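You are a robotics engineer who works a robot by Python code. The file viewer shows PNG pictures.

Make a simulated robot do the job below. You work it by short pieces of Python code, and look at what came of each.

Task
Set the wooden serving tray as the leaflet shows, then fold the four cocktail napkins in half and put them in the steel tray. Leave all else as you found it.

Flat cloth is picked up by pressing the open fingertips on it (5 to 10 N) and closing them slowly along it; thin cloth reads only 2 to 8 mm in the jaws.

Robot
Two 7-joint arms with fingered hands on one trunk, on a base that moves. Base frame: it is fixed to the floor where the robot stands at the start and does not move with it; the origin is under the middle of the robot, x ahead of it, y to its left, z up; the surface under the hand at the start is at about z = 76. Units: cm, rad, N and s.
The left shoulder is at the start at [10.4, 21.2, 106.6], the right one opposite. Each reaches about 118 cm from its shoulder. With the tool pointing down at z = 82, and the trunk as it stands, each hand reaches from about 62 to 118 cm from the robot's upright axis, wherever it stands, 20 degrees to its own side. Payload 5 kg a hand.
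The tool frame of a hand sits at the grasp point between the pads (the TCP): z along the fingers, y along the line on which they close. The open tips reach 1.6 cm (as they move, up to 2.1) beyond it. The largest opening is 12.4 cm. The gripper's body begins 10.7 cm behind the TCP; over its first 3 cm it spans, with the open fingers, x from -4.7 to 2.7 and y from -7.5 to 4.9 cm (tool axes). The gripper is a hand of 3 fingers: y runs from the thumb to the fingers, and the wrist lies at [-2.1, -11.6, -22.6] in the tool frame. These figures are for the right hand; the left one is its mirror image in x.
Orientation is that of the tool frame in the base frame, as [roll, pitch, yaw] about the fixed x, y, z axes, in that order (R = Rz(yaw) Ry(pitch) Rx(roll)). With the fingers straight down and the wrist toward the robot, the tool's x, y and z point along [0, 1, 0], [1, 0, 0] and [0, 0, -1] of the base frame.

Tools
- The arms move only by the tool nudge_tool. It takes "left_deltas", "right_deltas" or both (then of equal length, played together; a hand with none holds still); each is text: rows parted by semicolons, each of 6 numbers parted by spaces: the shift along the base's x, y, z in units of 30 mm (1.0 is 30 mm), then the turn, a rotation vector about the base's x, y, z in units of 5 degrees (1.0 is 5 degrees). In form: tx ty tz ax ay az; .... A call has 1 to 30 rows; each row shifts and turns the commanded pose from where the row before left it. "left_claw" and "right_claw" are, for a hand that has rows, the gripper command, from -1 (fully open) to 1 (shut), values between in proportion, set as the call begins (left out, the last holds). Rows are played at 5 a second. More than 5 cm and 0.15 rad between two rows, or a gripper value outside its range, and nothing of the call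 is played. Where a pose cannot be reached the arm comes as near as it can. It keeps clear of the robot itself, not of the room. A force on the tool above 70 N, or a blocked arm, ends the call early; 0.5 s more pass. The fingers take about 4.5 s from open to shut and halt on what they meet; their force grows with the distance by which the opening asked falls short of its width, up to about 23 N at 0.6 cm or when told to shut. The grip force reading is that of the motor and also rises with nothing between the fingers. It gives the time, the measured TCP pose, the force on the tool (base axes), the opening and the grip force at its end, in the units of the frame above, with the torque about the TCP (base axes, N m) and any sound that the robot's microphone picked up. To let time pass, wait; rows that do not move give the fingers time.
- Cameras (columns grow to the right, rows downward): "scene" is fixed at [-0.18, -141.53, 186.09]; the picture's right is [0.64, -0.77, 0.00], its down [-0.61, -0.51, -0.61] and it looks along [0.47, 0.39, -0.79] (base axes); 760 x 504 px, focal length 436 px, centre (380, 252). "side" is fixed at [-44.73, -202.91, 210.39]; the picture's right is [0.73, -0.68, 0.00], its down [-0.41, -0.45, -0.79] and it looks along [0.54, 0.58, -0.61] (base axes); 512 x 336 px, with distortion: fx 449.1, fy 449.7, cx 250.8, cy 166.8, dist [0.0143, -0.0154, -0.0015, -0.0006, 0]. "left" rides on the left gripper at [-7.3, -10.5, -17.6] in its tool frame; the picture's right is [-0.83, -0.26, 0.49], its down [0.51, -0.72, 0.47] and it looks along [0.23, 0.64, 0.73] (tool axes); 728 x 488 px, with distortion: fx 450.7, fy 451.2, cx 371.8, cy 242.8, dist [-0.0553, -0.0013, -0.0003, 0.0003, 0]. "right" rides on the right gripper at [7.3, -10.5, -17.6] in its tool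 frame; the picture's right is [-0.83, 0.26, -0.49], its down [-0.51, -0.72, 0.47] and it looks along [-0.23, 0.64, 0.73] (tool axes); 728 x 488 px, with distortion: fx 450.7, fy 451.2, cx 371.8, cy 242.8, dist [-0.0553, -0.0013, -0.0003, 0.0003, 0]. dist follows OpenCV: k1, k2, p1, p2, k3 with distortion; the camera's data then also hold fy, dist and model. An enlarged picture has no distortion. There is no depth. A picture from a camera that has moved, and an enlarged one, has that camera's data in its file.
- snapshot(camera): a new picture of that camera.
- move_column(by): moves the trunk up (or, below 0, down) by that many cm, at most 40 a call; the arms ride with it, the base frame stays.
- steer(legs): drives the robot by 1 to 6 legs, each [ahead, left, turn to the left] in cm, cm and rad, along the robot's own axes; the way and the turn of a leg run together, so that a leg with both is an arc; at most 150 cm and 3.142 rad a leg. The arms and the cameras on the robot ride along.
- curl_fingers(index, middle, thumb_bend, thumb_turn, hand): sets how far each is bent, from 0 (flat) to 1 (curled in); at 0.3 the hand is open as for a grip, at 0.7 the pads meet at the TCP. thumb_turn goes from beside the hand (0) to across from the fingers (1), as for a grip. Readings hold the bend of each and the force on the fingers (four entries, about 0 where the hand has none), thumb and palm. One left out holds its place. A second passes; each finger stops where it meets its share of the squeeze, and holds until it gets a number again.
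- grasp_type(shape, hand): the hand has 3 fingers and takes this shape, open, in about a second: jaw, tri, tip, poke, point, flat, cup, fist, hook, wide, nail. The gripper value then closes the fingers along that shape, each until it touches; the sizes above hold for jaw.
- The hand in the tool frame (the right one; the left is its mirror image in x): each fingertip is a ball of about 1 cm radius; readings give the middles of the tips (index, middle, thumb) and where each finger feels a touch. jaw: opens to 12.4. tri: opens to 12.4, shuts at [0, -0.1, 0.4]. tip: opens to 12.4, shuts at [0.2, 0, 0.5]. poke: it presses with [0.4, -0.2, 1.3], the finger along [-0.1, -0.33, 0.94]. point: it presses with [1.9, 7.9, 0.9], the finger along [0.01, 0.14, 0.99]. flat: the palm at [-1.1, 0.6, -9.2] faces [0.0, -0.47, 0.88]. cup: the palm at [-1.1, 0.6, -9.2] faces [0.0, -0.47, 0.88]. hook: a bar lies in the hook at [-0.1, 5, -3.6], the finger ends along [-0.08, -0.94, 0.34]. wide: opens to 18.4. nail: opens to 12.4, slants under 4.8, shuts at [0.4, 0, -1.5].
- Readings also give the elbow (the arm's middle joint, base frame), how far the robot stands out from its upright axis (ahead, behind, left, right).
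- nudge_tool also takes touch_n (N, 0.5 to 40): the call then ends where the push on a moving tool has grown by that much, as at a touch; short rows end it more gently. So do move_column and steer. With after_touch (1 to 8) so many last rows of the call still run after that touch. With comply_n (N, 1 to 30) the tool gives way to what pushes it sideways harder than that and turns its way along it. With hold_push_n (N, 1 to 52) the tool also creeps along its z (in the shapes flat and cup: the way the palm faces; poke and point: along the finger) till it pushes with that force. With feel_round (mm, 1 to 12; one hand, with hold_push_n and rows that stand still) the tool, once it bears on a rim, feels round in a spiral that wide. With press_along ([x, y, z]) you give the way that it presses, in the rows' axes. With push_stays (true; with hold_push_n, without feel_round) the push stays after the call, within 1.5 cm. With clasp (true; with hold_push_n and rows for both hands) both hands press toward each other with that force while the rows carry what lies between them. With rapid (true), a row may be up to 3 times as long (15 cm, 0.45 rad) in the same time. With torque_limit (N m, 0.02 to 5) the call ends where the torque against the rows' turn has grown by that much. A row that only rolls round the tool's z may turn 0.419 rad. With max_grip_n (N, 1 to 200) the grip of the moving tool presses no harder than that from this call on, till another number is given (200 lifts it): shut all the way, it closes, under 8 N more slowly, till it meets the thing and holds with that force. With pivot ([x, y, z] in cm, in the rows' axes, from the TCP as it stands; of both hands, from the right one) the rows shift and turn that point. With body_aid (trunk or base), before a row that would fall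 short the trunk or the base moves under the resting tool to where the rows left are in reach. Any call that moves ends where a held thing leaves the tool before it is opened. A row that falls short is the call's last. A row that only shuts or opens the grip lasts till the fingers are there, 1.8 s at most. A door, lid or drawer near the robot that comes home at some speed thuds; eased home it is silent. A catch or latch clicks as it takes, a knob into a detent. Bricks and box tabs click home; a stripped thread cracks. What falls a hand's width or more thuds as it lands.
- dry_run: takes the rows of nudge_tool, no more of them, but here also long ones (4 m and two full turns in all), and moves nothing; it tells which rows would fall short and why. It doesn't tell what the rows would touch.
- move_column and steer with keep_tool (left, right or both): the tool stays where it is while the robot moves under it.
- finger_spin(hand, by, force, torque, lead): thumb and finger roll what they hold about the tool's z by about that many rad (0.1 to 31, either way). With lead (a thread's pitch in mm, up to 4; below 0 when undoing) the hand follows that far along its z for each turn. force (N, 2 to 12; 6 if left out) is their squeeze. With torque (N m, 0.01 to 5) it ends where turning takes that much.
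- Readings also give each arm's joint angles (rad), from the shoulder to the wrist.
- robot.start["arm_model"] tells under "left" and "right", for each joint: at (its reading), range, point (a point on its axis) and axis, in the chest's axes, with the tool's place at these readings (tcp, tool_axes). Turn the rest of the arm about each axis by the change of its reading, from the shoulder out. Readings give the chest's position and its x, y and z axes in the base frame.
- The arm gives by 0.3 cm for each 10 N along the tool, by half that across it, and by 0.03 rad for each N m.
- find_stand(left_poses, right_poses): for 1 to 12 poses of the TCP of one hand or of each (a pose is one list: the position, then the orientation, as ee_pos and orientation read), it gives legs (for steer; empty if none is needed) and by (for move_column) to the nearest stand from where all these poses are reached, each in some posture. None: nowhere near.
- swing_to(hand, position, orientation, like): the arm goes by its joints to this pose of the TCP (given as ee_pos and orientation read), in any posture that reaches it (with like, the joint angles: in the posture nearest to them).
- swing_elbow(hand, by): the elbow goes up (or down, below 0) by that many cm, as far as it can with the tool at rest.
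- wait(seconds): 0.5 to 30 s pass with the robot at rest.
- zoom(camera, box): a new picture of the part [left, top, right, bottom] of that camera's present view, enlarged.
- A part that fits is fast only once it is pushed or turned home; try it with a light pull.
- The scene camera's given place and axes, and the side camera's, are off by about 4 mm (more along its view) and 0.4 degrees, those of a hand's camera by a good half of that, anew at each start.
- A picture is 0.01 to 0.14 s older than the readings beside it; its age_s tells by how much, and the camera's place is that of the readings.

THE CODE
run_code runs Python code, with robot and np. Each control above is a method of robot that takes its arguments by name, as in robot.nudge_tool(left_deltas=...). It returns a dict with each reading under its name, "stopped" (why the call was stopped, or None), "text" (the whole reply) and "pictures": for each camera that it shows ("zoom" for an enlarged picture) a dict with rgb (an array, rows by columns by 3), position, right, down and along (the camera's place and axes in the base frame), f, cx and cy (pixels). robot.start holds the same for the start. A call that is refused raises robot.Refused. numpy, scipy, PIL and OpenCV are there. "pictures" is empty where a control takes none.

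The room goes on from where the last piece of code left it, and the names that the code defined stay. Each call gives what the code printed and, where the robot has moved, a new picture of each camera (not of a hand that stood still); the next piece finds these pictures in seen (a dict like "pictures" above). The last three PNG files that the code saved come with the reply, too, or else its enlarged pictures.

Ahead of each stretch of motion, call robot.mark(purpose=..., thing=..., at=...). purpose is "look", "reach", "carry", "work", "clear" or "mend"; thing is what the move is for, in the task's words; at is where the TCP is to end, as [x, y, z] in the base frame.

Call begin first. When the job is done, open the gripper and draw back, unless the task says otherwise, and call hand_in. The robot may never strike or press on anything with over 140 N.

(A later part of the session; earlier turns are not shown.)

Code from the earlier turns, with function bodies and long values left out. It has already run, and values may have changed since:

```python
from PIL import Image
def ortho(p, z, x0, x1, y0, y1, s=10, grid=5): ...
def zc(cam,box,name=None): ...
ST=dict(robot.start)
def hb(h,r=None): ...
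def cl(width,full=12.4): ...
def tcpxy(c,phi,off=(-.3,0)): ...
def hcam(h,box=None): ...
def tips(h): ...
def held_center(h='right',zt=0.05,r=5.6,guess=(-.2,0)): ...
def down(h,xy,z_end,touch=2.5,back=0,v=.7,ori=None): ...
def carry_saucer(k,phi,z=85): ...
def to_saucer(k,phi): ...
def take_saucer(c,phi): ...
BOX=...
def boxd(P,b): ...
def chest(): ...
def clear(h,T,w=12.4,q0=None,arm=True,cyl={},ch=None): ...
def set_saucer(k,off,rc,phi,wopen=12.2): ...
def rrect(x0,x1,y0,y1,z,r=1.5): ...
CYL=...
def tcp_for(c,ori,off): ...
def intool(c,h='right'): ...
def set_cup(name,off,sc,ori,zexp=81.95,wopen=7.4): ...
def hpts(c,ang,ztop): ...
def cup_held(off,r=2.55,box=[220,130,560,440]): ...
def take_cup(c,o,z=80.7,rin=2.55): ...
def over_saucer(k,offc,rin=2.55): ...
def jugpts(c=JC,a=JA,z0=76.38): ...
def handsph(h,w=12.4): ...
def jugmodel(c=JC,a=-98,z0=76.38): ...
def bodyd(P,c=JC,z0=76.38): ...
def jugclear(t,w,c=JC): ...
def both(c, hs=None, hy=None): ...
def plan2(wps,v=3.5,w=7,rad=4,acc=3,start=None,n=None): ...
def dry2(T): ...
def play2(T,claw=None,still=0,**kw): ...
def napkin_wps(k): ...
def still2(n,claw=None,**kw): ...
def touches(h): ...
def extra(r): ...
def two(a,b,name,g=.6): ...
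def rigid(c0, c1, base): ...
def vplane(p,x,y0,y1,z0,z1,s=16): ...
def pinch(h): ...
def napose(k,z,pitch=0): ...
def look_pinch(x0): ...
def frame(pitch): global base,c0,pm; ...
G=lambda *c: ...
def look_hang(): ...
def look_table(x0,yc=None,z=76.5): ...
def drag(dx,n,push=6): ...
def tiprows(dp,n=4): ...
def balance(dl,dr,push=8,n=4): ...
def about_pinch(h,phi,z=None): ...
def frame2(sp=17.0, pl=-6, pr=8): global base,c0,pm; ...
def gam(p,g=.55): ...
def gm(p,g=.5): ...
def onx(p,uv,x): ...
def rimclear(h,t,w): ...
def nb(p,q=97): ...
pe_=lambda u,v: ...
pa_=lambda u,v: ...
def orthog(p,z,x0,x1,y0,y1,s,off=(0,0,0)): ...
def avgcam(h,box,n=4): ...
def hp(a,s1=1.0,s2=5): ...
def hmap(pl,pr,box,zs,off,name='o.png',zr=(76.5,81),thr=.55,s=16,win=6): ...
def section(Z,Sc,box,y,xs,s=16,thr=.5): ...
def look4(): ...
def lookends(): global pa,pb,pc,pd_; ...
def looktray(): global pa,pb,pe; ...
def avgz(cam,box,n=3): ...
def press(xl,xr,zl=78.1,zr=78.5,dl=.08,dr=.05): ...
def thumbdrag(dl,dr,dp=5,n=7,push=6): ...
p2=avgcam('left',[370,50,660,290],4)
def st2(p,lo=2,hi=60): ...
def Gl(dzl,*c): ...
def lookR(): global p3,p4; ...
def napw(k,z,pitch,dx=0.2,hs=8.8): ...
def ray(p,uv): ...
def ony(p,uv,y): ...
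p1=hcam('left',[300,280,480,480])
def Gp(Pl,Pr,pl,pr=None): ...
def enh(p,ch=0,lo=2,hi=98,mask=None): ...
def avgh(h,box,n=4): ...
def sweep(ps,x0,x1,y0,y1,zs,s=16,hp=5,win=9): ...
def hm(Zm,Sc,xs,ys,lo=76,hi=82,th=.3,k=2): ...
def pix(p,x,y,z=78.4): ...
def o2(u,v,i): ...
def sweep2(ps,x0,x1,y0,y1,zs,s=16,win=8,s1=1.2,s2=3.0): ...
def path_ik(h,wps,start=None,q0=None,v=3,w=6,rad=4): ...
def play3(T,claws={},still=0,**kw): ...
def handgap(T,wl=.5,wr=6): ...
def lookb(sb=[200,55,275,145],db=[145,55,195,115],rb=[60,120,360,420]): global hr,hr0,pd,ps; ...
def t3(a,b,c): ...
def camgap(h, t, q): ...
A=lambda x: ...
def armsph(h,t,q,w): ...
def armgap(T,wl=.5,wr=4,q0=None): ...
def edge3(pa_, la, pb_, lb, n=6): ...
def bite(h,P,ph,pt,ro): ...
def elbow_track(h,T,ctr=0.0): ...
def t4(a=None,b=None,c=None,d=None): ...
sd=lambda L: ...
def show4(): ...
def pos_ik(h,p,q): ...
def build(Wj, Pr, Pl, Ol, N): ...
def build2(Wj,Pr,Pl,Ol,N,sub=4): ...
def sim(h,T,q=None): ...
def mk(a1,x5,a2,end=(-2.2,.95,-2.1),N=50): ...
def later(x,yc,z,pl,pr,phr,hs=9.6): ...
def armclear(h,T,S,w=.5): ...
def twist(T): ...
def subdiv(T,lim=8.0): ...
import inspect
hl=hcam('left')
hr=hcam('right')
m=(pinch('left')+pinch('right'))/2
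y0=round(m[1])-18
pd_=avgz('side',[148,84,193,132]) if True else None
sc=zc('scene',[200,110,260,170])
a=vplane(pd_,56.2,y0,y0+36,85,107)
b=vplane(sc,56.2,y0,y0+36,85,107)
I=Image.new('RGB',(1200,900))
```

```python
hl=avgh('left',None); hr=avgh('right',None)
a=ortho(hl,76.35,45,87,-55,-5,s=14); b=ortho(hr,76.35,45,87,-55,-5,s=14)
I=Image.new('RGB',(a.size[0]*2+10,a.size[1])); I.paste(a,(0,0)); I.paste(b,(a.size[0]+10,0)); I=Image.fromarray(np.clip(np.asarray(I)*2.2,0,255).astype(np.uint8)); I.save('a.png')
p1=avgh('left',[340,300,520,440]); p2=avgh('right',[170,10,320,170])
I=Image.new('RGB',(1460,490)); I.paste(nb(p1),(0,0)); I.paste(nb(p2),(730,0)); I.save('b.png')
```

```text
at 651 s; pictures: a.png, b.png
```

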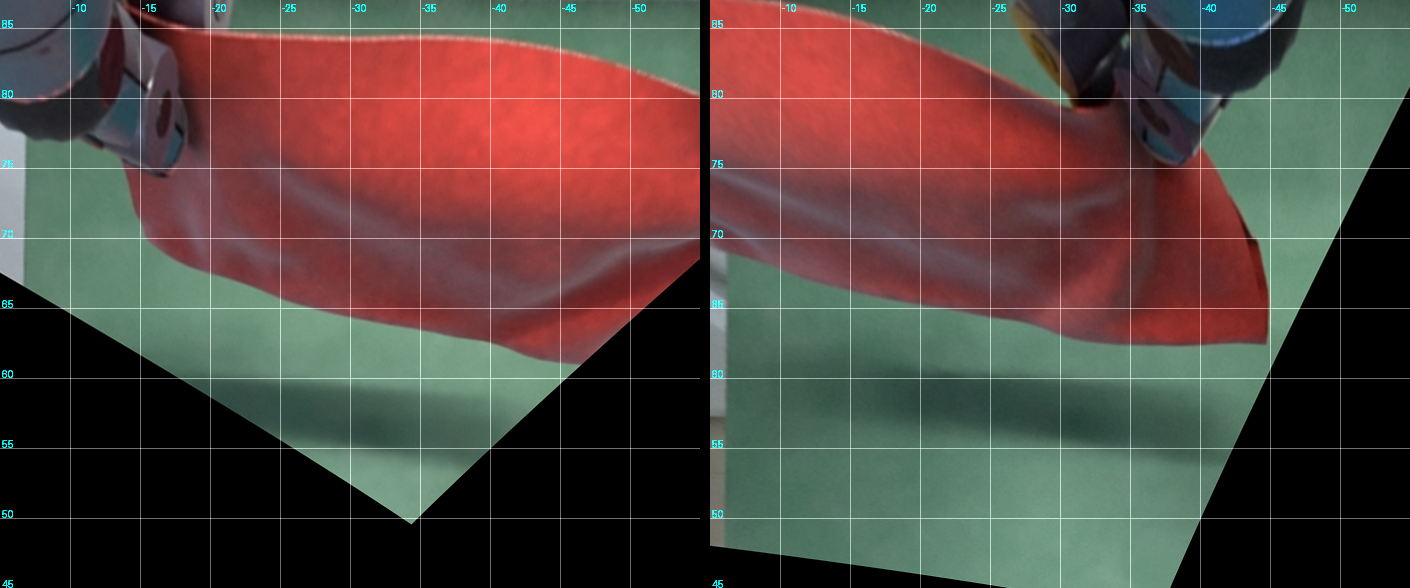

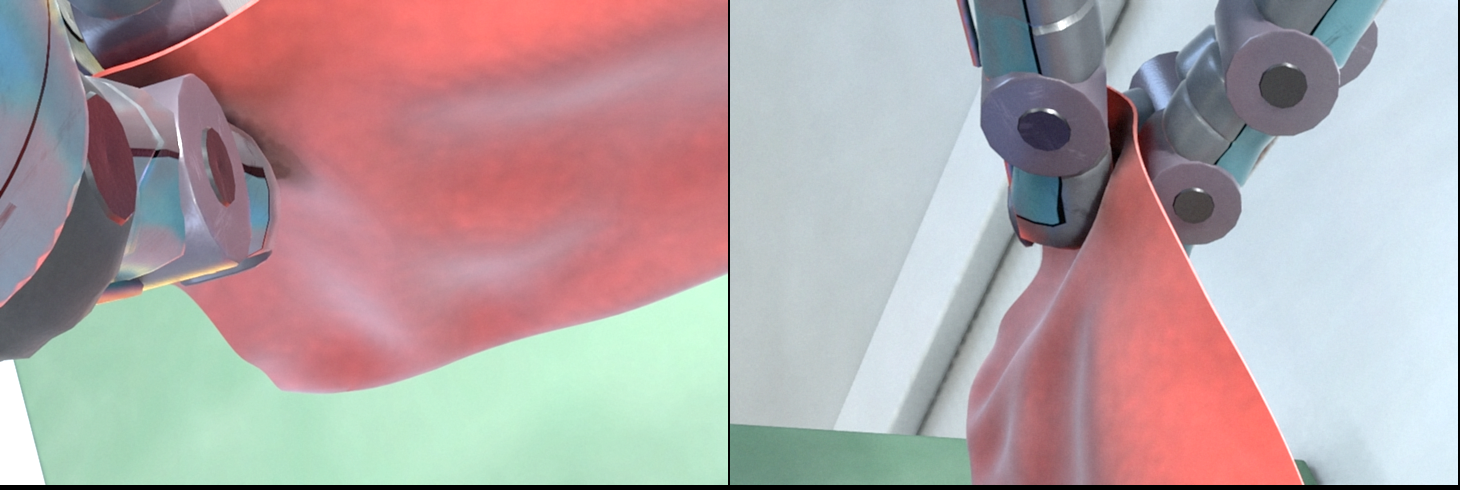

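```python
hs=10.0
LAT=[later(55,-60,101,12,10,32,hs),later(57,-79,99,25,22,27,hs),later(67,-79,93.5,42,39,24,hs),later(80,-79,90.5,41,40,22,hs),later(77,-79,86,26,26,22,hs),later(73,-79,83,14,14,20,hs),later(70.8,-79,81,5,5,18,hs),later(70.5,-79,86,22,22,20,hs)]
TA=plan2(LAT,v=2.5,w=5)
print(len(TA['left']))
SR=sim('right',TA['right']); SL=sim('left',TA['left'])
np.set_printoptions(precision=2,linewidth=200)
for i in range(0,len(SR),3): print(i,TA['right'][i].round(1),SR[i],)
print(SL[::4])
print(armclear('right',TA['right'],SR),armclear('left',TA['left'],SL),handgap(TA,.5,.5))
print(BOX,CYL)
```

```text
41
0 [ 56.  -41.  102.1  43.6  10.1  -3.5] [  2.17   0.51  -1.63   2.03  -2.2    1.01  -2.17   0.     0.48  39.75 -96.06 124.38]
3 [ 55.8 -45.9 101.9  41.6  10.1  -2.9] [   2.17    0.61   -1.64    2.09   -2.2     1.     -2.18    0.      0.42   37.46 -100.47  124.11]
6 [ 55.6 -53.3 101.6  38.7  10.1  -2. ] [   2.17    0.77   -1.64    2.16   -2.18    0.97   -2.21    0.      0.35   33.11 -106.69  123.67]
9 [ 55.3 -60.6 101.4  35.8  10.   -1.1] [   2.17    0.93   -1.65    2.21   -2.15    0.93   -2.27    0.      0.3    27.79 -112.18  123.23]
12 [ 55.1 -67.9 101.1  32.9  10.2  -0.3] [   2.17    1.09   -1.66    2.23   -2.09    0.88   -2.36    0.      0.28   21.77 -116.68  122.74]
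15 [ 55.6 -75.2 100.4  30.6  13.3   0. ] [   2.15    1.25   -1.67    2.23   -2.08    0.77   -2.46    0.      0.29   15.06 -120.21  121.74]
18 [ 56.3 -82.5  99.7  28.7  17.9   0. ] [   2.12    1.39   -1.69    2.19   -2.06    0.61   -2.59    0.      0.32    8.64 -122.43  120.91]
21 [ 58.8 -88.7  98.   26.5  25.    0. ] [   2.07    1.47   -1.72    2.11   -2.11    0.39   -2.63    0.      0.38    5.03 -123.24  120.18]
24 [ 65.3 -89.   94.5  24.6  35.7   0. ] [   1.67    1.37   -1.43    1.97   -2.84    0.2    -2.      0.      0.02    8.47 -122.23  116.12]
27 [ 72.3 -89.   92.3  23.2  39.4   0. ] [   1.41    1.22   -1.14    1.79   -2.83    0.16   -2.12    0.      0.04   12.73 -119.78  109.87]
30 [ 78.9 -89.   89.8  22.1  37.3   0. ] [   1.61    1.1    -1.34    1.59   -2.73    0.13   -2.18    0.      0.14   18.86 -117.03  110.15]
33 [ 76.1 -89.   85.4  21.5  23.4   0. ] [   1.99    1.08   -1.85    1.61   -2.4     0.22   -2.3     0.      0.46   21.65 -116.65  117.42]
36 [ 71.7 -89.   81.9  18.9   9.    0. ] [   2.18    1.04   -2.1     1.65   -2.1     0.39   -2.44    0.      0.47   23.55 -115.54  121.55]
39 [ 70.5 -89.   85.5  19.8  20.4   0. ] [   2.04    1.17   -1.91    1.77   -2.5     0.32   -2.18    0.      0.36   18.29 -118.65  118.72]
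[[  1.68   1.35  -1.11   2.21   0.97  -1.02   0.8    0.     0.3    9.18  12.25 116.93]
 [  1.7    1.22  -1.12   2.27   0.87  -1.15   0.92   0.     0.25  14.42  10.21 114.96]
 [  1.72   1.03  -1.15   2.3    0.76  -1.33   1.06   0.     0.21  22.14   5.64 112.4 ]
 [  1.75   0.81  -1.2    2.29   0.67  -1.49   1.17   0.     0.22  29.66  -1.13 110.36]
 [  1.75   0.6   -1.28   2.24   0.48  -1.58   1.27   0.     0.27  35.45  -9.49 108.08]
 [  1.74   0.4   -1.37   2.13   0.26  -1.61   1.35   0.     0.38  39.   -18.23 106.09]
 [  1.68   0.39  -1.49   1.96  -0.11  -1.39   1.45   0.     0.56  38.07 -18.87 103.08]
 [  1.68   0.35  -1.5    1.71  -0.17  -1.17   1.5    0.     0.75  38.57 -20.55 102.94]
 [  1.71   0.3   -1.5    1.55   0.11  -1.1    1.39   0.     0.7   39.68 -22.67 104.22]
 [  1.73   0.28  -1.49   1.54   0.49  -1.2    1.23   0.     0.68  40.15 -23.56 104.88]
 [  1.72   0.34  -1.51   1.71   0.22  -1.23   1.38   0.     0.74  39.36 -21.13 104.48]]
{'shelf': (3.0, 23, 11), 'leaflet': (5.0, 22, 11), 'wall': (3.7, 31, 9), 'br2': (5.2, 32, 16)} {'shelf': (3.9, 24, 11), 'leaflet': (5.9, 23, 11), 'br1': (3.7, 27, 11), 'wall': (3.8, 31, 9)} 8.3
{'shelf': ([65.3, -106.9, 109.6], [88, -58.4, 112.2]), 'leaflet': ([65.5, -104.8, 112], [88, -60, 146]), 'wall': ([87.2, -300, 0], [100, 100, 250]), 'br1': ([69, -65, 107.5], [88, -61, 110]), 'br2': ([69, -104, 107.5], [88, -100, 110])} {'jug': (56, -99.1, 3.1, 84.9), 'ycup': (42.6, -71.5, 2.9, 82.9), 'sugar': (42.4, -99, 4.1, 82.2), 'rcup': (56, -71.7, 2.9, 82.9), 'bcup': (56.1, -85.4, 2.9, 82.9), 'wcup': (42.5, -85.4, 2.9, 82.8), 'wh': (42.5, -90.5, 1.3, 82.3), 'yh': (42.6, -76.5, 1.3, 82.3), 'bh': (56.1, -90.4, 1.3, 82.3), 'rh': (56, -76.7, 1.3, 82.3), 'jh': (56, -103.5, 1.5, 84.3)}
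at 651 s; pictures: none, as the robot has not moved
```

```python
def lat(x,yc,z,pl,pr,phr,rr=0,hs=10.): return {'left':A([x,yc+hs,z,-10,pl,0]),'right':A([x,yc-hs,z,phr,pr,rr])}
for ph,rr in [(24,0),(28,0),(32,0),(24,6),(24,-6),(20,8),(28,5),(28,-5),(16,12),(20,14)]:
    W=[lat(55,-60,100,14,12,32),lat(57,-79,97,30,27,ph+2,rr*.6),lat(66,-79,92.5,41,37,ph,rr),lat(80,-79,90.5,39,35,ph,rr),lat(77,-79,86,26,24,22,rr*.6),lat(73,-79,83,14,14,20,rr*.3),lat(70.8,-79,81,5,5,18)]
    T=plan2(W,v=2.5,w=5); S=sim('right',T['right'])
    print(ph,rr,len(S),'margin',S[:,8].min().round(2),'j6min',S[:,5].min().round(2),'maxstep',np.abs(np.diff(S[:,:7],axis=0)).max().round(2),'elz',S[:,11].min().round(0),armclear('right',T['right'],S),S[-1,:7])
```

```text
24 0 38 margin 0.02 j6min 0.11 maxstep 0.23 elz 113.0 {'shelf': (2.6, 30, 16), 'leaflet': (4.8, 30, 16), 'br2': (3.7, 30, 16), 'wall': (3.1, 30, 9)} [ 2.3   0.98 -2.27  1.65 -2.04  0.38 -2.4 ]
28 0 38 margin 0.14 j6min -0.01 maxstep 0.24 elz 115.0 {'shelf': (2.3, 30, 16), 'leaflet': (4.5, 30, 16), 'br2': (3.2, 30, 16), 'wall': (3.1, 30, 9)} [ 2.39  0.93 -2.42  1.65 -2.07  0.31 -2.29]
32 0 38 margin 0.02 j6min -0.19 maxstep 0.52 elz 115.0 {'shelf': (2.0, 30, 16), 'leaflet': (4.3, 29, 16), 'br2': (2.7, 30, 16), 'wall': (3.1, 30, 9)} [ 1.91  1.07 -1.72  1.65 -2.04  0.59 -2.62]
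24 6 38 margin 0.02 j6min -0.05 maxstep 0.21 elz 115.0 {'shelf': (2.5, 30, 16), 'leaflet': (4.8, 30, 16), 'br2': (3.1, 30, 16), 'wall': (2.9, 30, 9)} [ 2.45  0.87 -2.55  1.65 -2.14  0.24 -2.15]
24 -6 38 margin 0.02 j6min 0.28 maxstep 0.53 elz 108.0 {'shelf': (2.9, 30, 16), 'leaflet': (5.0, 30, 16), 'wall': (3.3, 30, 9), 'br2': (4.4, 30, 16)} [ 1.78  1.08 -1.55  1.65 -2.05  0.65 -2.68]
20 8 38 margin 0.02 j6min 0.0 maxstep 0.22 elz 114.0 {'shelf': (2.8, 30, 16), 'leaflet': (5.1, 30, 16), 'br2': (3.5, 30, 16), 'wall': (2.9, 30, 9)} [ 2.45  0.87 -2.55  1.65 -2.14  0.24 -2.15]
28 5 38 margin 0.02 j6min -0.24 maxstep 0.21 elz 117.0 {'shelf': (2.2, 30, 16), 'leaflet': (4.6, 30, 16), 'br2': (2.7, 30, 16), 'wall': (3.0, 30, 9)} [ 2.    1.06 -1.85  1.65 -2.03  0.55 -2.58]
28 -5 38 margin 0.02 j6min 0.12 maxstep 0.25 elz 112.0 {'shelf': (2.5, 30, 16), 'leaflet': (4.7, 30, 16), 'br2': (3.8, 30, 16), 'wall': (3.3, 30, 9)} [ 2.13  1.04 -2.03  1.65 -2.02  0.48 -2.52]
16 12 38 margin 0.02 j6min -0.02 maxstep 0.24 elz 113.0 {'shelf': (3.1, 30, 16), 'leaflet': (5.3, 37, 16), 'br2': (3.7, 31, 16), 'wall': (2.8, 30, 9)} [ 2.45  0.87 -2.55  1.65 -2.14  0.24 -2.15]
20 14 38 margin 0.02 j6min -0.18 maxstep 0.11 elz 117.0 {'shelf': (3.0, 30, 16), 'leaflet': (5.3, 30, 17), 'br2': (3.2, 30, 16), 'wall': (2.8, 30, 9)} [ 2.45  0.87 -2.54  1.65 -2.14  0.24 -2.15]
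at 651 s; pictures: none, as the robot has not moved
```

```python
print([np.round(j['range'],2) for j in robot.start['arm_model']['right']['joints']] if 'joints' in robot.start['arm_model']['right'] else robot.start['arm_model']['right'])
import itertools,time
res=[]; t0=time.time()
for ph1,ph2,ph3,rr in itertools.product([28,32,36],[24,28,32],[22,28],[0,5,10]):
    W=[lat(55,-60,100,14,12,34),lat(57,-79,97,30,27,ph1,rr*.6),lat(66,-79,92.5,41,38,ph1,rr),lat(80,-79,90.5,39,37,ph2,rr),lat(77,-79,86,27,26,ph3,rr*.6),lat(73,-79,83,14,14,ph3-3,rr*.3),lat(70.8,-79,81,5,5,ph3-5)]
    T=plan2(W,v=2.5,w=5); S=sim('right',T['right'])
    res.append((ph1,ph2,ph3,rr,S[:,8].min().round(2),S[:,5].min().round(2),np.abs(np.diff(S[:,:7],axis=0)).max().round(2),S[:,4].min().round(2),S[:,6].min().round(2),S[:,0].max().round(2),S[:,2].min().round(2)))
res.sort(key=lambda r:r[6]-r[4])
for r_ in res[:14]: print([float(x) for x in r_])
print(time.time()-t0)
```

```text
{'at': [1.48685, 2.3363, -0.97494, 2.1012, 2.12459, -0.70564, -0.19705], 'range': [[-1.15192, 2.96706], [-0.40143, 2.56563], [-2.56563, 2.56563], [0.03491, 2.51327], [-2.86234, 2.86234], [-2.00713, 2.00713], [-3.00197, 3.00197]], 'point': [[2.0, -12.8, 0.0], [2.0, -21.17, 0.0], [-7.91, -31.52, 0.83], [-28.73, -57.73, 4.61], [-16.94, -62.84, 11.5], [10.17, -66.74, 23.81], [15.47, -66.75, 22.35]], 'axis': [[0.0, -1.0, 0.0], [-0.0838, 0.0, -0.9965], [-0.6904, -0.7211, 0.0581], [-0.3339, 0.3889, 0.8586], [0.9028, -0.1299, 0.4099], [-0.0548, -0.9803, -0.1899], [0.9638, -0.0023, -0.2666]], 'slides': [False, False, False, False, False, False, False], 'tcp': [33.1, -64.65, 12.99], 'tool_axes': [[0.0027, 1.0, 0.0012], [0.7929, -0.0028, 0.6093], [0.6093, -0.0007, -0.7929]]}
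[28.0, 24.0, 22.0, 5.0, 0.23, -0.07, 0.11, -2.21, -2.78, 2.17, -1.81]
[28.0, 28.0, 22.0, 5.0, 0.23, -0.19, 0.15, -2.21, -2.78, 2.17, -2.05]
[28.0, 32.0, 22.0, 5.0, 0.23, -0.29, 0.16, -2.24, -2.78, 2.22, -2.2]
[32.0, 32.0, 28.0, 0.0, 0.08, -0.19, 0.1, -2.21, -2.92, 2.42, -2.48]
[32.0, 28.0, 28.0, 0.0, 0.08, -0.06, 0.13, -2.21, -2.92, 2.31, -2.31]
[32.0, 24.0, 22.0, 0.0, 0.08, 0.01, 0.14, -2.21, -2.92, 2.17, -1.79]
[32.0, 28.0, 22.0, 0.0, 0.08, -0.05, 0.16, -2.21, -2.92, 2.17, -1.79]
[28.0, 28.0, 28.0, 5.0, 0.02, -0.2, 0.18, -2.24, -2.78, 2.45, -2.55]
[28.0, 32.0, 28.0, 5.0, 0.02, -0.3, 0.19, -2.26, -2.78, 2.45, -2.55]
[28.0, 24.0, 28.0, 5.0, 0.02, -0.1, 0.2, -2.21, -2.78, 2.45, -2.55]
[28.0, 32.0, 22.0, 0.0, 0.02, -0.1, 0.22, -2.84, -2.59, 2.46, -2.55]
[32.0, 24.0, 28.0, 0.0, 0.02, 0.01, 0.22, -2.21, -2.98, 2.17, -1.81]
[32.0, 32.0, 22.0, 0.0, 0.08, -0.18, 0.29, -2.21, -2.93, 2.17, -2.05]
[28.0, 24.0, 22.0, 0.0, 0.02, 0.08, 0.24, -2.84, -2.59, 2.35, -2.36]
2.299609899520874
at 651 s; pictures: none, as the robot has not moved
```

```python
W=[lat(55,-60,100,14,12,34),lat(57,-79,97,30,27,28,3),lat(66,-79,92.5,41,38,28,5),lat(80,-79,90.5,39,37,24,5),lat(77,-79,86,27,26,22,3),lat(73,-79,83,14,14,19,1.5),lat(70.8,-79,81,5,5,17)]
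TA=plan2(W,v=2.5,w=5); SR=sim('right',TA['right']); SL=sim('left',TA['left'])
print(armclear('right',TA['right'],SR),armclear('left',TA['left'],SL),handgap(TA,.5,.5),armgap(TA,.5,.5))
for i in range(len(SR)): print(i,TA['right'][i].round(1),TA['left'][i].round(1),SR[i,:7],camgap('right',TA['right'][i],SR[i,:7]),camgap('left',TA['left'][i],SL[i,:7]))
print(dry2({h:TA[h][:31] for h in TA}))
```

```text
{'shelf': (3.4, 37, 16), 'leaflet': (5.4, 37, 16), 'br2': (4.0, 30, 16), 'wall': (3.2, 30, 9)} {'shelf': (4.0, 37, 16), 'br1': (4.2, 26, 11), 'wall': (3.6, 30, 9), 'leaflet': (5.9, 37, 16)} 7.3 (7.3, 37, 15, 15)
0 [ 56.  -41.  102.1  43.6  10.1  -3.5] [ 56.6 -23.  102.  -10.4  12.1   0. ] [ 2.17  0.51 -1.63  2.03 -2.2   1.01 -2.17] 9.2 8.8
1 [ 56.  -41.8 102.   43.3  10.2  -3.4] [ 56.5 -23.8 101.9 -10.3  12.1   0. ] [ 2.17  0.53 -1.63  2.04 -2.21  1.01 -2.17] 9.2 8.8
2 [ 55.9 -43.5 101.9  42.8  10.3  -3.2] [ 56.4 -25.3 101.8 -10.3  12.2   0. ] [ 2.17  0.56 -1.63  2.07 -2.21  1.   -2.17] 9.2 8.9
3 [ 55.8 -46.  101.7  42.   10.4  -2.9] [ 56.3 -27.6 101.6 -10.3  12.4   0. ] [ 2.16  0.62 -1.64  2.09 -2.21  0.99 -2.18] 9.2 9.0
4 [ 55.8 -48.4 101.6  41.1  10.6  -2.6] [ 56.2 -29.8 101.5 -10.3  12.6   0. ] [ 2.16  0.67 -1.64  2.12 -2.21  0.98 -2.19] 9.1 9.1
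5 [ 55.7 -50.9 101.4  40.3  10.7  -2.3] [ 56.  -32.1 101.3 -10.2  12.7   0. ] [ 2.16  0.73 -1.64  2.15 -2.21  0.97 -2.2 ] 9.1 9.1
6 [ 55.6 -53.3 101.2  39.5  10.9  -2. ] [ 55.9 -34.4 101.1 -10.2  12.9   0. ] [ 2.16  0.78 -1.64  2.17 -2.2   0.95 -2.22] 9.1 9.2
7 [ 55.5 -55.8 101.   38.7  11.1  -1.7] [ 55.8 -36.6 101.  -10.2  13.    0. ] [ 2.15  0.84 -1.65  2.19 -2.19  0.93 -2.24] 9.1 9.3
8 [ 55.4 -58.3 100.8  37.9  11.2  -1.4] [ 55.6 -38.9 100.8 -10.1  13.2   0. ] [ 2.15  0.89 -1.65  2.2  -2.19  0.91 -2.26] 9.0 9.3
9 [ 55.3 -60.7 100.7  37.1  11.4  -1.1] [ 55.5 -41.2 100.6 -10.1  13.4   0. ] [ 2.15  0.95 -1.66  2.21 -2.17  0.89 -2.29] 9.0 9.3
10 [ 55.2 -63.2 100.5  36.2  11.6  -0.8] [ 55.4 -43.4 100.5 -10.1  13.5   0. ] [ 2.15  1.   -1.66  2.22 -2.16  0.87 -2.32] 8.9 9.4
11 [ 55.2 -65.7 100.3  35.4  11.7  -0.5] [ 55.2 -45.7 100.3 -10.1  13.7   0. ] [ 2.15  1.06 -1.67  2.23 -2.14  0.84 -2.35] 8.8 9.4
12 [ 55.1 -68.1 100.1  34.6  12.1  -0.2] [ 55.2 -48.1 100.1 -10.   14.1   0. ] [ 2.15  1.11 -1.67  2.23 -2.13  0.81 -2.38] 8.7 9.4
13 [ 55.2 -70.6  99.8  33.8  13.    0.1] [ 55.2 -50.6  99.8 -10.   15.1   0. ] [ 2.14  1.17 -1.68  2.24 -2.12  0.78 -2.42] 8.7 9.4
14 [ 55.3 -73.   99.5  33.   14.4   0.5] [ 55.3 -53.   99.5 -10.   16.6   0. ] [ 2.13  1.22 -1.68  2.23 -2.12  0.72 -2.45] 8.6 9.4
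15 [ 55.6 -75.5  99.1  32.3  16.3   0.9] [ 55.6 -55.5  99.1 -10.   18.6   0. ] [ 2.12  1.28 -1.69  2.23 -2.12  0.66 -2.48] 8.5 9.5
16 [ 55.8 -77.9  98.8  31.5  18.2   1.2] [ 55.8 -57.9  98.8 -10.   20.7   0. ] [ 2.1   1.33 -1.69  2.21 -2.11  0.6  -2.52] 8.5 9.5
17 [ 56.1 -80.3  98.4  30.7  20.2   1.6] [ 56.1 -60.3  98.4 -10.   22.7   0. ] [ 2.09  1.38 -1.7   2.2  -2.1   0.53 -2.56] 8.4 9.5
18 [ 56.3 -82.8  98.   30.   22.1   2. ] [ 56.3 -62.8  98.  -10.   24.7   0. ] [ 2.08  1.42 -1.72  2.18 -2.08  0.46 -2.61] 8.3 9.6
19 [ 56.6 -85.2  97.6  29.2  24.    2.4] [ 56.6 -65.2  97.6 -10.   26.8   0. ] [ 2.07  1.46 -1.73  2.15 -2.05  0.39 -2.67] 8.2 9.6
20 [ 57.3 -87.4  97.   28.5  26.4   2.9] [ 57.3 -67.4  97.  -10.   29.3   0. ] [ 2.05  1.48 -1.75  2.12 -2.    0.31 -2.74] 8.1 9.6
21 [ 59.1 -88.8  96.   28.1  29.4   3.4] [ 59.1 -68.8  96.  -10.   32.4   0. ] [ 2.03  1.47 -1.77  2.06 -1.98  0.2  -2.78] 8.0 9.7
22 [ 61.3 -89.   94.9  28.   32.2   3.9] [ 61.3 -69.   94.9 -10.   35.2   0. ] [ 2.    1.44 -1.77  2.   -2.02  0.11 -2.75] 8.0 9.8
23 [ 63.5 -89.   93.8  28.   34.8   4.4] [ 63.5 -69.   93.8 -10.   37.8   0. ] [ 1.93  1.4  -1.74  1.93 -2.07  0.03 -2.71] 8.0 9.9
24 [ 65.8 -89.   92.9  27.8  36.7   4.8] [ 65.8 -69.   92.9 -10.   39.6   0. ] [ 1.86  1.35 -1.68  1.87 -2.09 -0.02 -2.7 ] 8.0 9.9
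25 [ 68.2 -89.   92.3  27.3  37.6   5. ] [ 68.2 -69.   92.3 -10.   40.4   0. ] [ 1.84  1.31 -1.67  1.81 -2.09 -0.04 -2.7 ] 7.9 10.0
26 [ 70.6 -89.   91.8  26.7  37.7   5. ] [ 70.6 -69.   91.8 -10.   40.3   0. ] [ 1.86  1.26 -1.69  1.75 -2.09 -0.05 -2.68] 7.9 10.0
27 [ 73.1 -89.   91.5  26.   37.5   5. ] [ 73.1 -69.   91.5 -10.   40.    0. ] [ 1.89  1.21 -1.72  1.69 -2.1  -0.06 -2.66] 7.9 10.0
28 [ 75.5 -89.   91.1  25.3  37.3   5. ] [ 75.5 -69.   91.1 -10.   39.6   0. ] [ 1.92  1.17 -1.76  1.62 -2.1  -0.07 -2.64] 7.9 10.0
29 [ 77.9 -89.   90.6  24.5  36.6   4.9] [ 77.9 -69.   90.6 -10.   38.7   0. ] [ 1.95  1.11 -1.8   1.56 -2.1  -0.07 -2.61] 7.9 10.0
30 [ 78.8 -89.   88.8  23.3  32.8   4.2] [ 78.8 -69.   88.8 -10.   34.5   0. ] [ 1.95  1.08 -1.81  1.53 -2.09 -0.   -2.61] 8.0 9.9
31 [ 77.6 -89.   87.   22.4  28.3   3.4] [ 77.6 -69.   87.  -10.   29.5   0. ] [ 1.92  1.09 -1.77  1.56 -2.1   0.1  -2.61] 8.1 9.9
32 [ 76.2 -89.   85.5  21.4  23.8   2.8] [ 76.2 -69.   85.5 -10.   24.6   0. ] [ 1.91  1.09 -1.74  1.59 -2.12  0.21 -2.59] 8.2 9.8
33 [ 74.7 -89.   84.3  20.3  19.2   2.1] [ 74.7 -69.   84.3 -10.   19.6   0. ] [ 1.92  1.09 -1.75  1.62 -2.12  0.3  -2.57] 8.2 9.8
34 [ 73.3 -89.   83.2  19.2  14.5   1.5] [ 73.3 -69.   83.2 -10.   14.7   0. ] [ 1.93  1.09 -1.76  1.64 -2.11  0.4  -2.56] 8.3 9.7
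35 [ 72.  -89.   82.1  18.1   9.8   0.8] [ 72.  -69.   82.1 -10.    9.8   0. ] [ 1.95  1.08 -1.78  1.65 -2.09  0.49 -2.56] 8.4 9.6
36 [ 71.2 -89.   81.4  17.4   6.6   0.3] [ 71.2 -69.   81.4 -10.    6.6   0. ] [ 1.96  1.07 -1.79  1.65 -2.07  0.54 -2.56] 8.4 9.6
37 [ 70.8 -89.   81.   17.    5.    0. ] [ 70.8 -69.   81.  -10.    5.    0. ] [ 1.96  1.07 -1.8   1.66 -2.06  0.57 -2.56] 8.4 9.6
every row is in reach
left fingertips at the last pose, as now bent (base frame): [[79.5, -70.3, 88.6], [79.4, -67.5, 88.5], [78.2, -68.9, 87.9]]
right fingertips at the last pose, as now bent (base frame): [[79.0, -88.1, 88.6], [79.9, -90.2, 88.5], [78.3, -89.5, 88.0]]
at 655 s; pictures: scene, side
```

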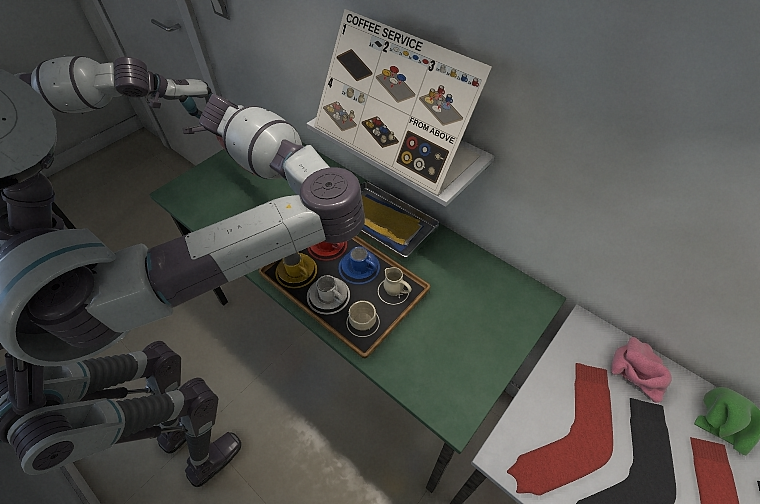

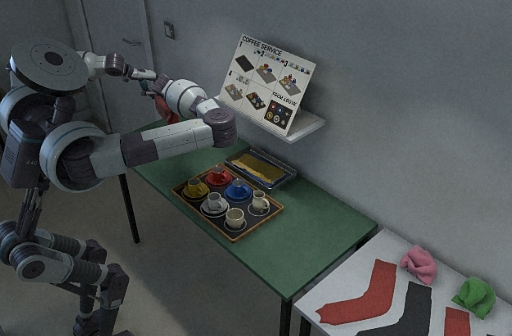

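```python
robot.mark(purpose='carry',thing='red napkin',at=[70.8,-89,81])
r=play3({h:TA[h][:21] for h in TA})
print(r['stopped'],ST['right_joint angles'],SR[20,:7])
hl=hcam('left'); hr=hcam('right'); m=(pinch('left')+pinch('right'))/2; y0=round(m[1])-18; print(pinch('left'),pinch('right'))
sd=avgz('side',[200,115,275,185]); sc=zc('scene',[270,150,390,240])
ims=[vplane(p,m[0]+.2,y0,y0+36,80,102) for p in (hl,hr,sd,sc)]
I=Image.new('RGB',(1180,720)); [I.paste(a,(600*(i%2),360*(i//2))) for i,a in enumerate(ims)]; I.save('a.png')
I=Image.new('RGB',(1280,510)); I.paste(gm(sd,.6),(0,0)); I.paste(gm(sc,.6),(520,0)); I.save('b.png')
```

```text
t=659.6 left [57.26, -67.69, 97.01, -10.01, 29.43, -0.13] F [-0.5, -3.6, -0.5] w 0.0 gf 22.9 ff [0.0, 0.0, 0.0, 0.0, 0.1, 0.1] stop: None
t=659.6 right [57.31, -87.58, 96.95, 28.09, 26.41, 3.07] F [0.8, 3.7, -0.5] w 0.0 gf 23.1 ff [0.1, 0.1, 0.0, 0.0, 0.0, 0.0] stop: None
None [2.051, 1.484, -1.744, 2.115, -2.004, 0.305, -2.731] [ 2.05  1.48 -1.75  2.12 -2.    0.31 -2.74]
[ 57.23 -68.29  96.51] [ 57.01 -87.34  96.47]
at 660 s; pictures: scene, right, left, side, a.png, b.png
```

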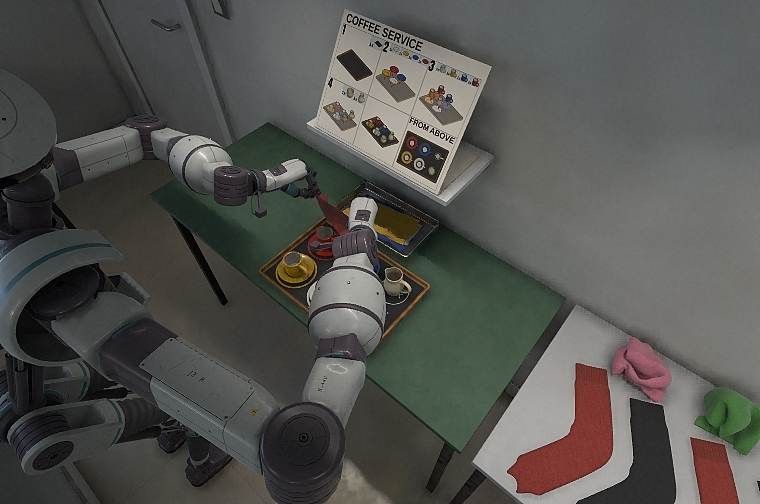

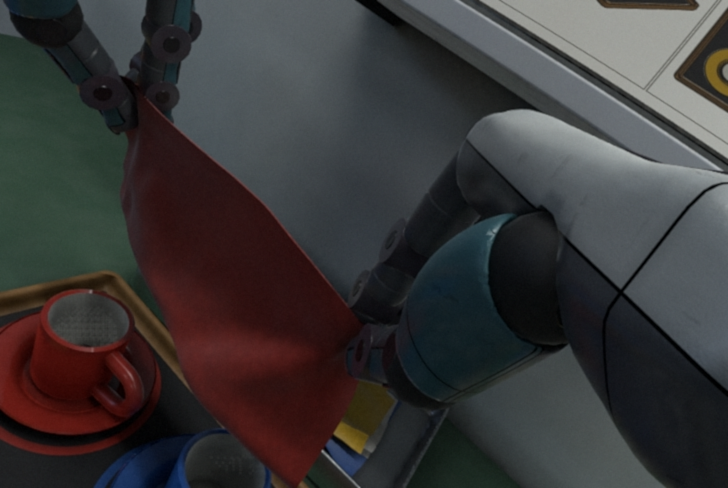

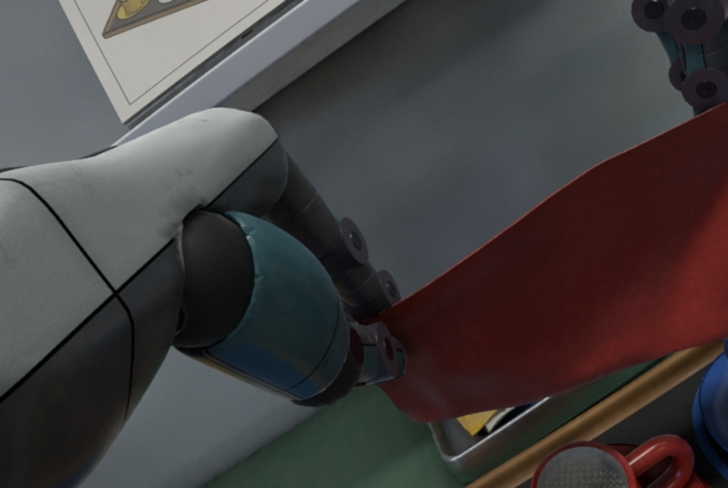

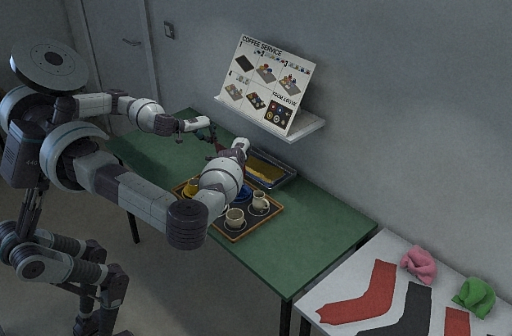

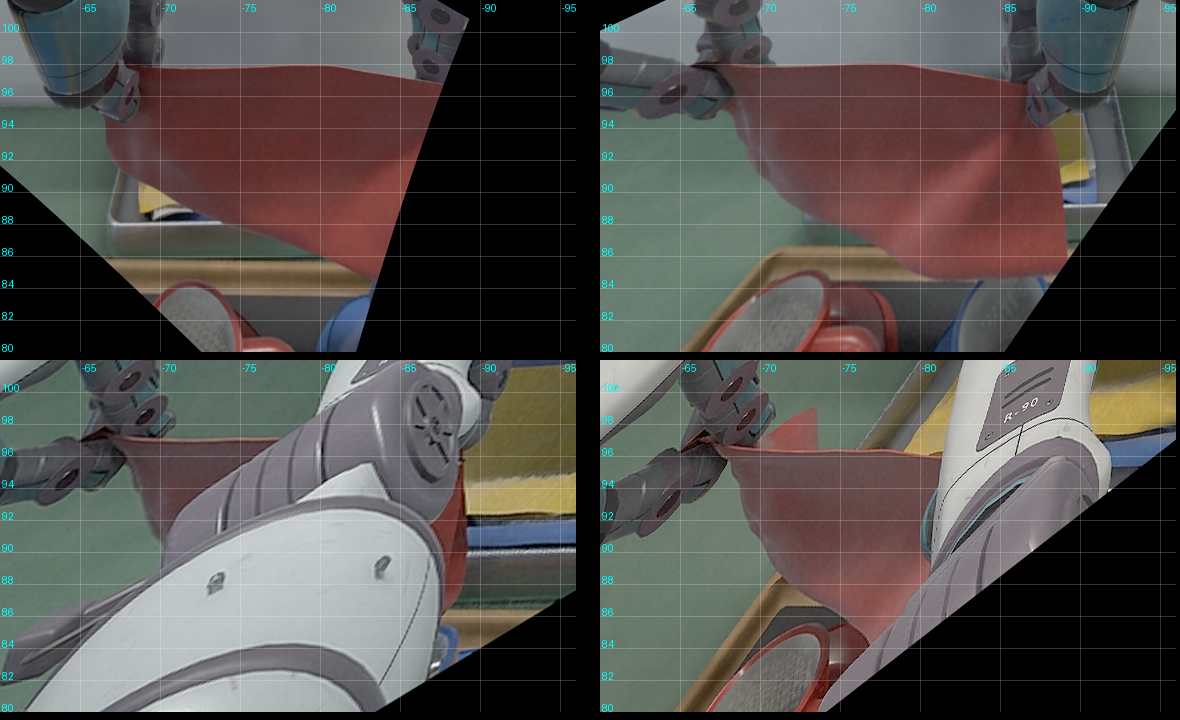

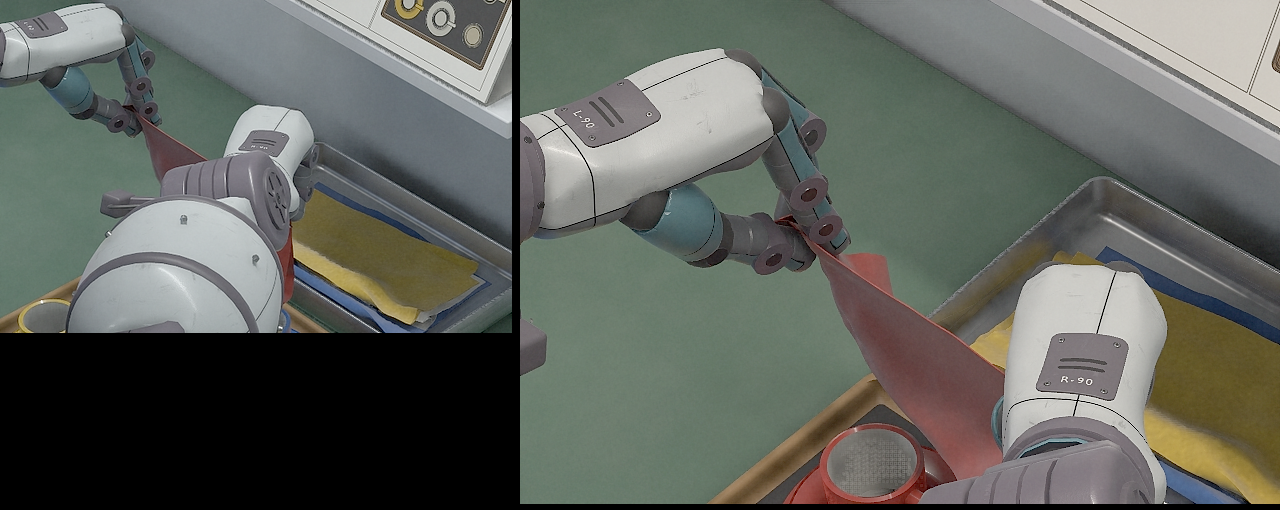

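```python
hs=9.55
W=[lat(59.5,-79,96,33,30,28,3.5,hs),lat(66,-79,93.2,41,39,28,5,hs),lat(73,-79,92.6,41,39,26,5,hs),lat(79.5,-79,91,39,37,24,5,hs)]
TB=plan2(W,v=2.5,w=5); SR=sim('right',TB['right']); SL=sim('left',TB['left'])
print(armclear('right',TB['right'],SR),armclear('left',TB['left'],SL),handgap(TB,.5,.5))
for i in range(len(SR)): print(i,TB['right'][i].round(1),TB['left'][i].round(1),SR[i,:7])
for x,z,p in [(70.8,81,5),(70.8,81,12),(70.8,81.5,15),(70.8,81.5,20),(71,82,25),(71,81.2,18)]:
    t=lat(x,-79,z,p,p,17,0,hs); print(x,z,p,[ (rimclear(h,t[h],w)) for h in t for w in (0.5,3)])
sc=avgz('scene',[305,175,355,215]); gm(sc,.6).save('a.png')
```

```text
{'shelf': (2.8, 12, 16), 'br2': (3.5, 12, 16), 'leaflet': (5.1, 12, 16), 'wall': (2.8, 12, 9)} {'shelf': (4.8, 6, 11), 'br1': (3.5, 8, 11), 'wall': (3.4, 12, 9)} 13.5
0 [ 57.3 -87.6  97.   28.1  26.4   3.1] [ 57.3 -67.7  97.  -10.   29.4  -0.1] [ 2.05  1.48 -1.74  2.12 -2.01  0.3  -2.73]
1 [ 57.9 -87.8  96.7  28.1  27.3   3.2] [ 57.8 -68.1  96.7 -10.   30.4  -0.1] [ 2.04  1.48 -1.75  2.1  -2.01  0.28 -2.73]
2 [ 59.1 -88.2  96.2  28.   29.3   3.4] [ 59.1 -68.8  96.2 -10.   32.3  -0. ] [ 2.03  1.47 -1.76  2.06 -2.03  0.21 -2.73]
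3 [ 61.2 -88.5  95.3  28.   32.4   3.9] [ 61.2 -69.4  95.3 -10.   35.1  -0. ] [ 1.99  1.43 -1.75  2.01 -2.09  0.12 -2.68]
4 [ 63.4 -88.6  94.3  28.   35.3   4.4] [ 63.4 -69.5  94.3 -10.   37.7   0. ] [ 1.87  1.4  -1.66  1.95 -2.19  0.04 -2.6 ]
5 [ 65.6 -88.6  93.6  27.8  37.6   4.8] [ 65.6 -69.4  93.6 -10.   39.7   0. ] [ 1.76  1.36 -1.56  1.88 -2.24 -0.   -2.57]
6 [ 67.9 -88.6  93.1  27.4  38.8   5. ] [ 67.9 -69.4  93.1 -10.   40.8   0. ] [ 1.73  1.31 -1.53  1.83 -2.24 -0.03 -2.57]
7 [ 70.3 -88.6  92.8  26.8  39.    5. ] [ 70.3 -69.5  92.8 -10.   41.    0. ] [ 1.75  1.27 -1.55  1.77 -2.24 -0.03 -2.56]
8 [ 72.6 -88.6  92.5  26.1  38.8   5. ] [ 72.6 -69.4  92.5 -10.   40.8   0. ] [ 1.79  1.23 -1.59  1.71 -2.24 -0.04 -2.55]
9 [ 74.9 -88.5  92.1  25.4  38.3   5. ] [ 74.9 -69.4  92.1 -10.   40.3   0. ] [ 1.83  1.18 -1.64  1.65 -2.24 -0.04 -2.53]
10 [ 77.2 -88.6  91.6  24.7  37.7   5. ] [ 77.2 -69.4  91.6 -10.   39.7   0. ] [ 1.88  1.14 -1.69  1.59 -2.24 -0.05 -2.51]
11 [ 78.7 -88.6  91.2  24.2  37.2   5. ] [ 78.7 -69.4  91.2 -10.   39.2   0. ] [ 1.91  1.1  -1.73  1.54 -2.23 -0.06 -2.49]
12 [ 79.5 -88.6  91.   24.   37.    5. ] [ 79.5 -69.4  91.  -10.   39.    0. ] [ 1.92  1.09 -1.75  1.52 -2.23 -0.06 -2.48]
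70.8 81 5 [(np.float64(1.7), 3, np.float64(7.4)), (np.float64(1.4), 3, np.float64(7.4)), (np.float64(1.5), 3, np.float64(7.7)), (np.float64(1.3), 2, np.float64(7.7))]
70.8 81 12 [(np.float64(1.3), 3, np.float64(8.1)), (np.float64(0.9), 3, np.float64(8.3)), (np.float64(1.1), 3, np.float64(8.4)), (np.float64(0.8), 3, np.float64(8.5))]
70.8 81.5 15 [(np.float64(1.5), 3, np.float64(8.7)), (np.float64(1.1), 3, np.float64(8.7)), (np.float64(1.3), 3, np.float64(9.0)), (np.float64(1.0), 3, np.float64(9.0))]
70.8 81.5 20 [(np.float64(1.2), 3, np.float64(9.3)), (np.float64(0.8), 3, np.float64(9.0)), (np.float64(1.0), 3, np.float64(9.6)), (np.float64(0.7), 3, np.float64(9.3))]
71 82 25 [(np.float64(1.5), 3, np.float64(9.8)), (np.float64(1.0), 3, np.float64(9.4)), (np.float64(1.3), 3, np.float64(10.0)), (np.float64(0.9), 3, np.float64(9.6))]
71 81.2 18 [(np.float64(1.2), 3, np.float64(8.7)), (np.float64(0.7), 3, np.float64(8.6)), (np.float64(1.0), 3, np.float64(9.0)), (np.float64(0.6), 3, np.float64(8.9))]
at 660 s; pictures: a.png
```

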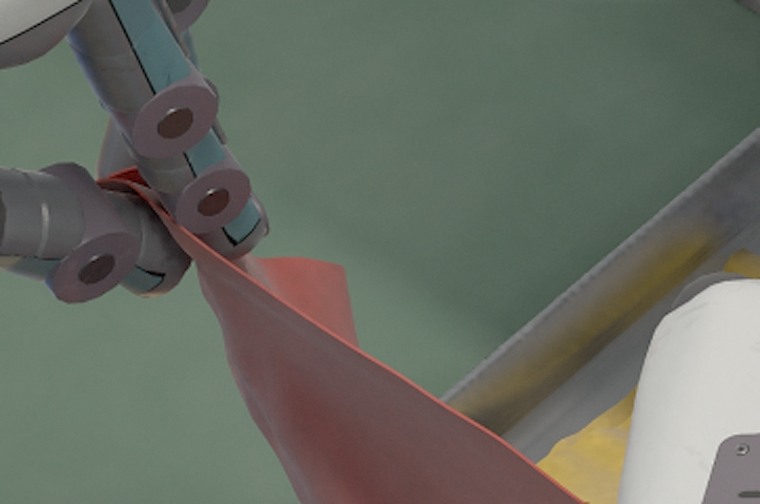

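```python
r=play3(TB)
print(r['stopped'],ST['right_joint angles'],SR[-1,:7])
hl=hcam('left'); hr=hcam('right'); m=(pinch('left')+pinch('right'))/2; y0=round(m[1])-18; print(pinch('left'),pinch('right'))
sd=avgz('side',[225,135,300,190]); sc=zc('scene',[335,160,445,250])
ims=[vplane(p,m[0]+.2,y0,y0+36,74,96) for p in (hl,hr,sd,sc)]
I=Image.new('RGB',(1180,720)); [I.paste(a,(600*(i%2),360*(i//2))) for i,a in enumerate(ims)]; I.save('a.png')
I=Image.new('RGB',(1280,510)); I.paste(gm(sd,.6),(0,0)); I.paste(gm(sc,.6),(520,0)); I.save('b.png')
```

```text
t=663.1 left [79.64, -69.23, 90.95, -9.72, 38.82, 0.07] F [-0.5, -0.1, -0.4] w 0.0 gf 22.7 ff [0.0, 0.0, 0.0, 0.1, 0.1, 0.0] stop: None
t=663.1 right [79.51, -88.45, 90.93, 23.97, 37.12, 4.82] F [1.4, 1.2, 0.1] w 0.0 gf 23.2 ff [0.0, 0.1, 0.0, 0.0, 0.0, 0.1] stop: None
None [1.906, 1.087, -1.73, 1.524, -2.224, -0.052, -2.499] [ 1.92  1.09 -1.75  1.52 -2.23 -0.06 -2.48]
[ 79.69 -69.84  90.46] [ 79.35 -88.19  90.53]
at 663 s; pictures: scene, right, left, side, a.png, b.png
```

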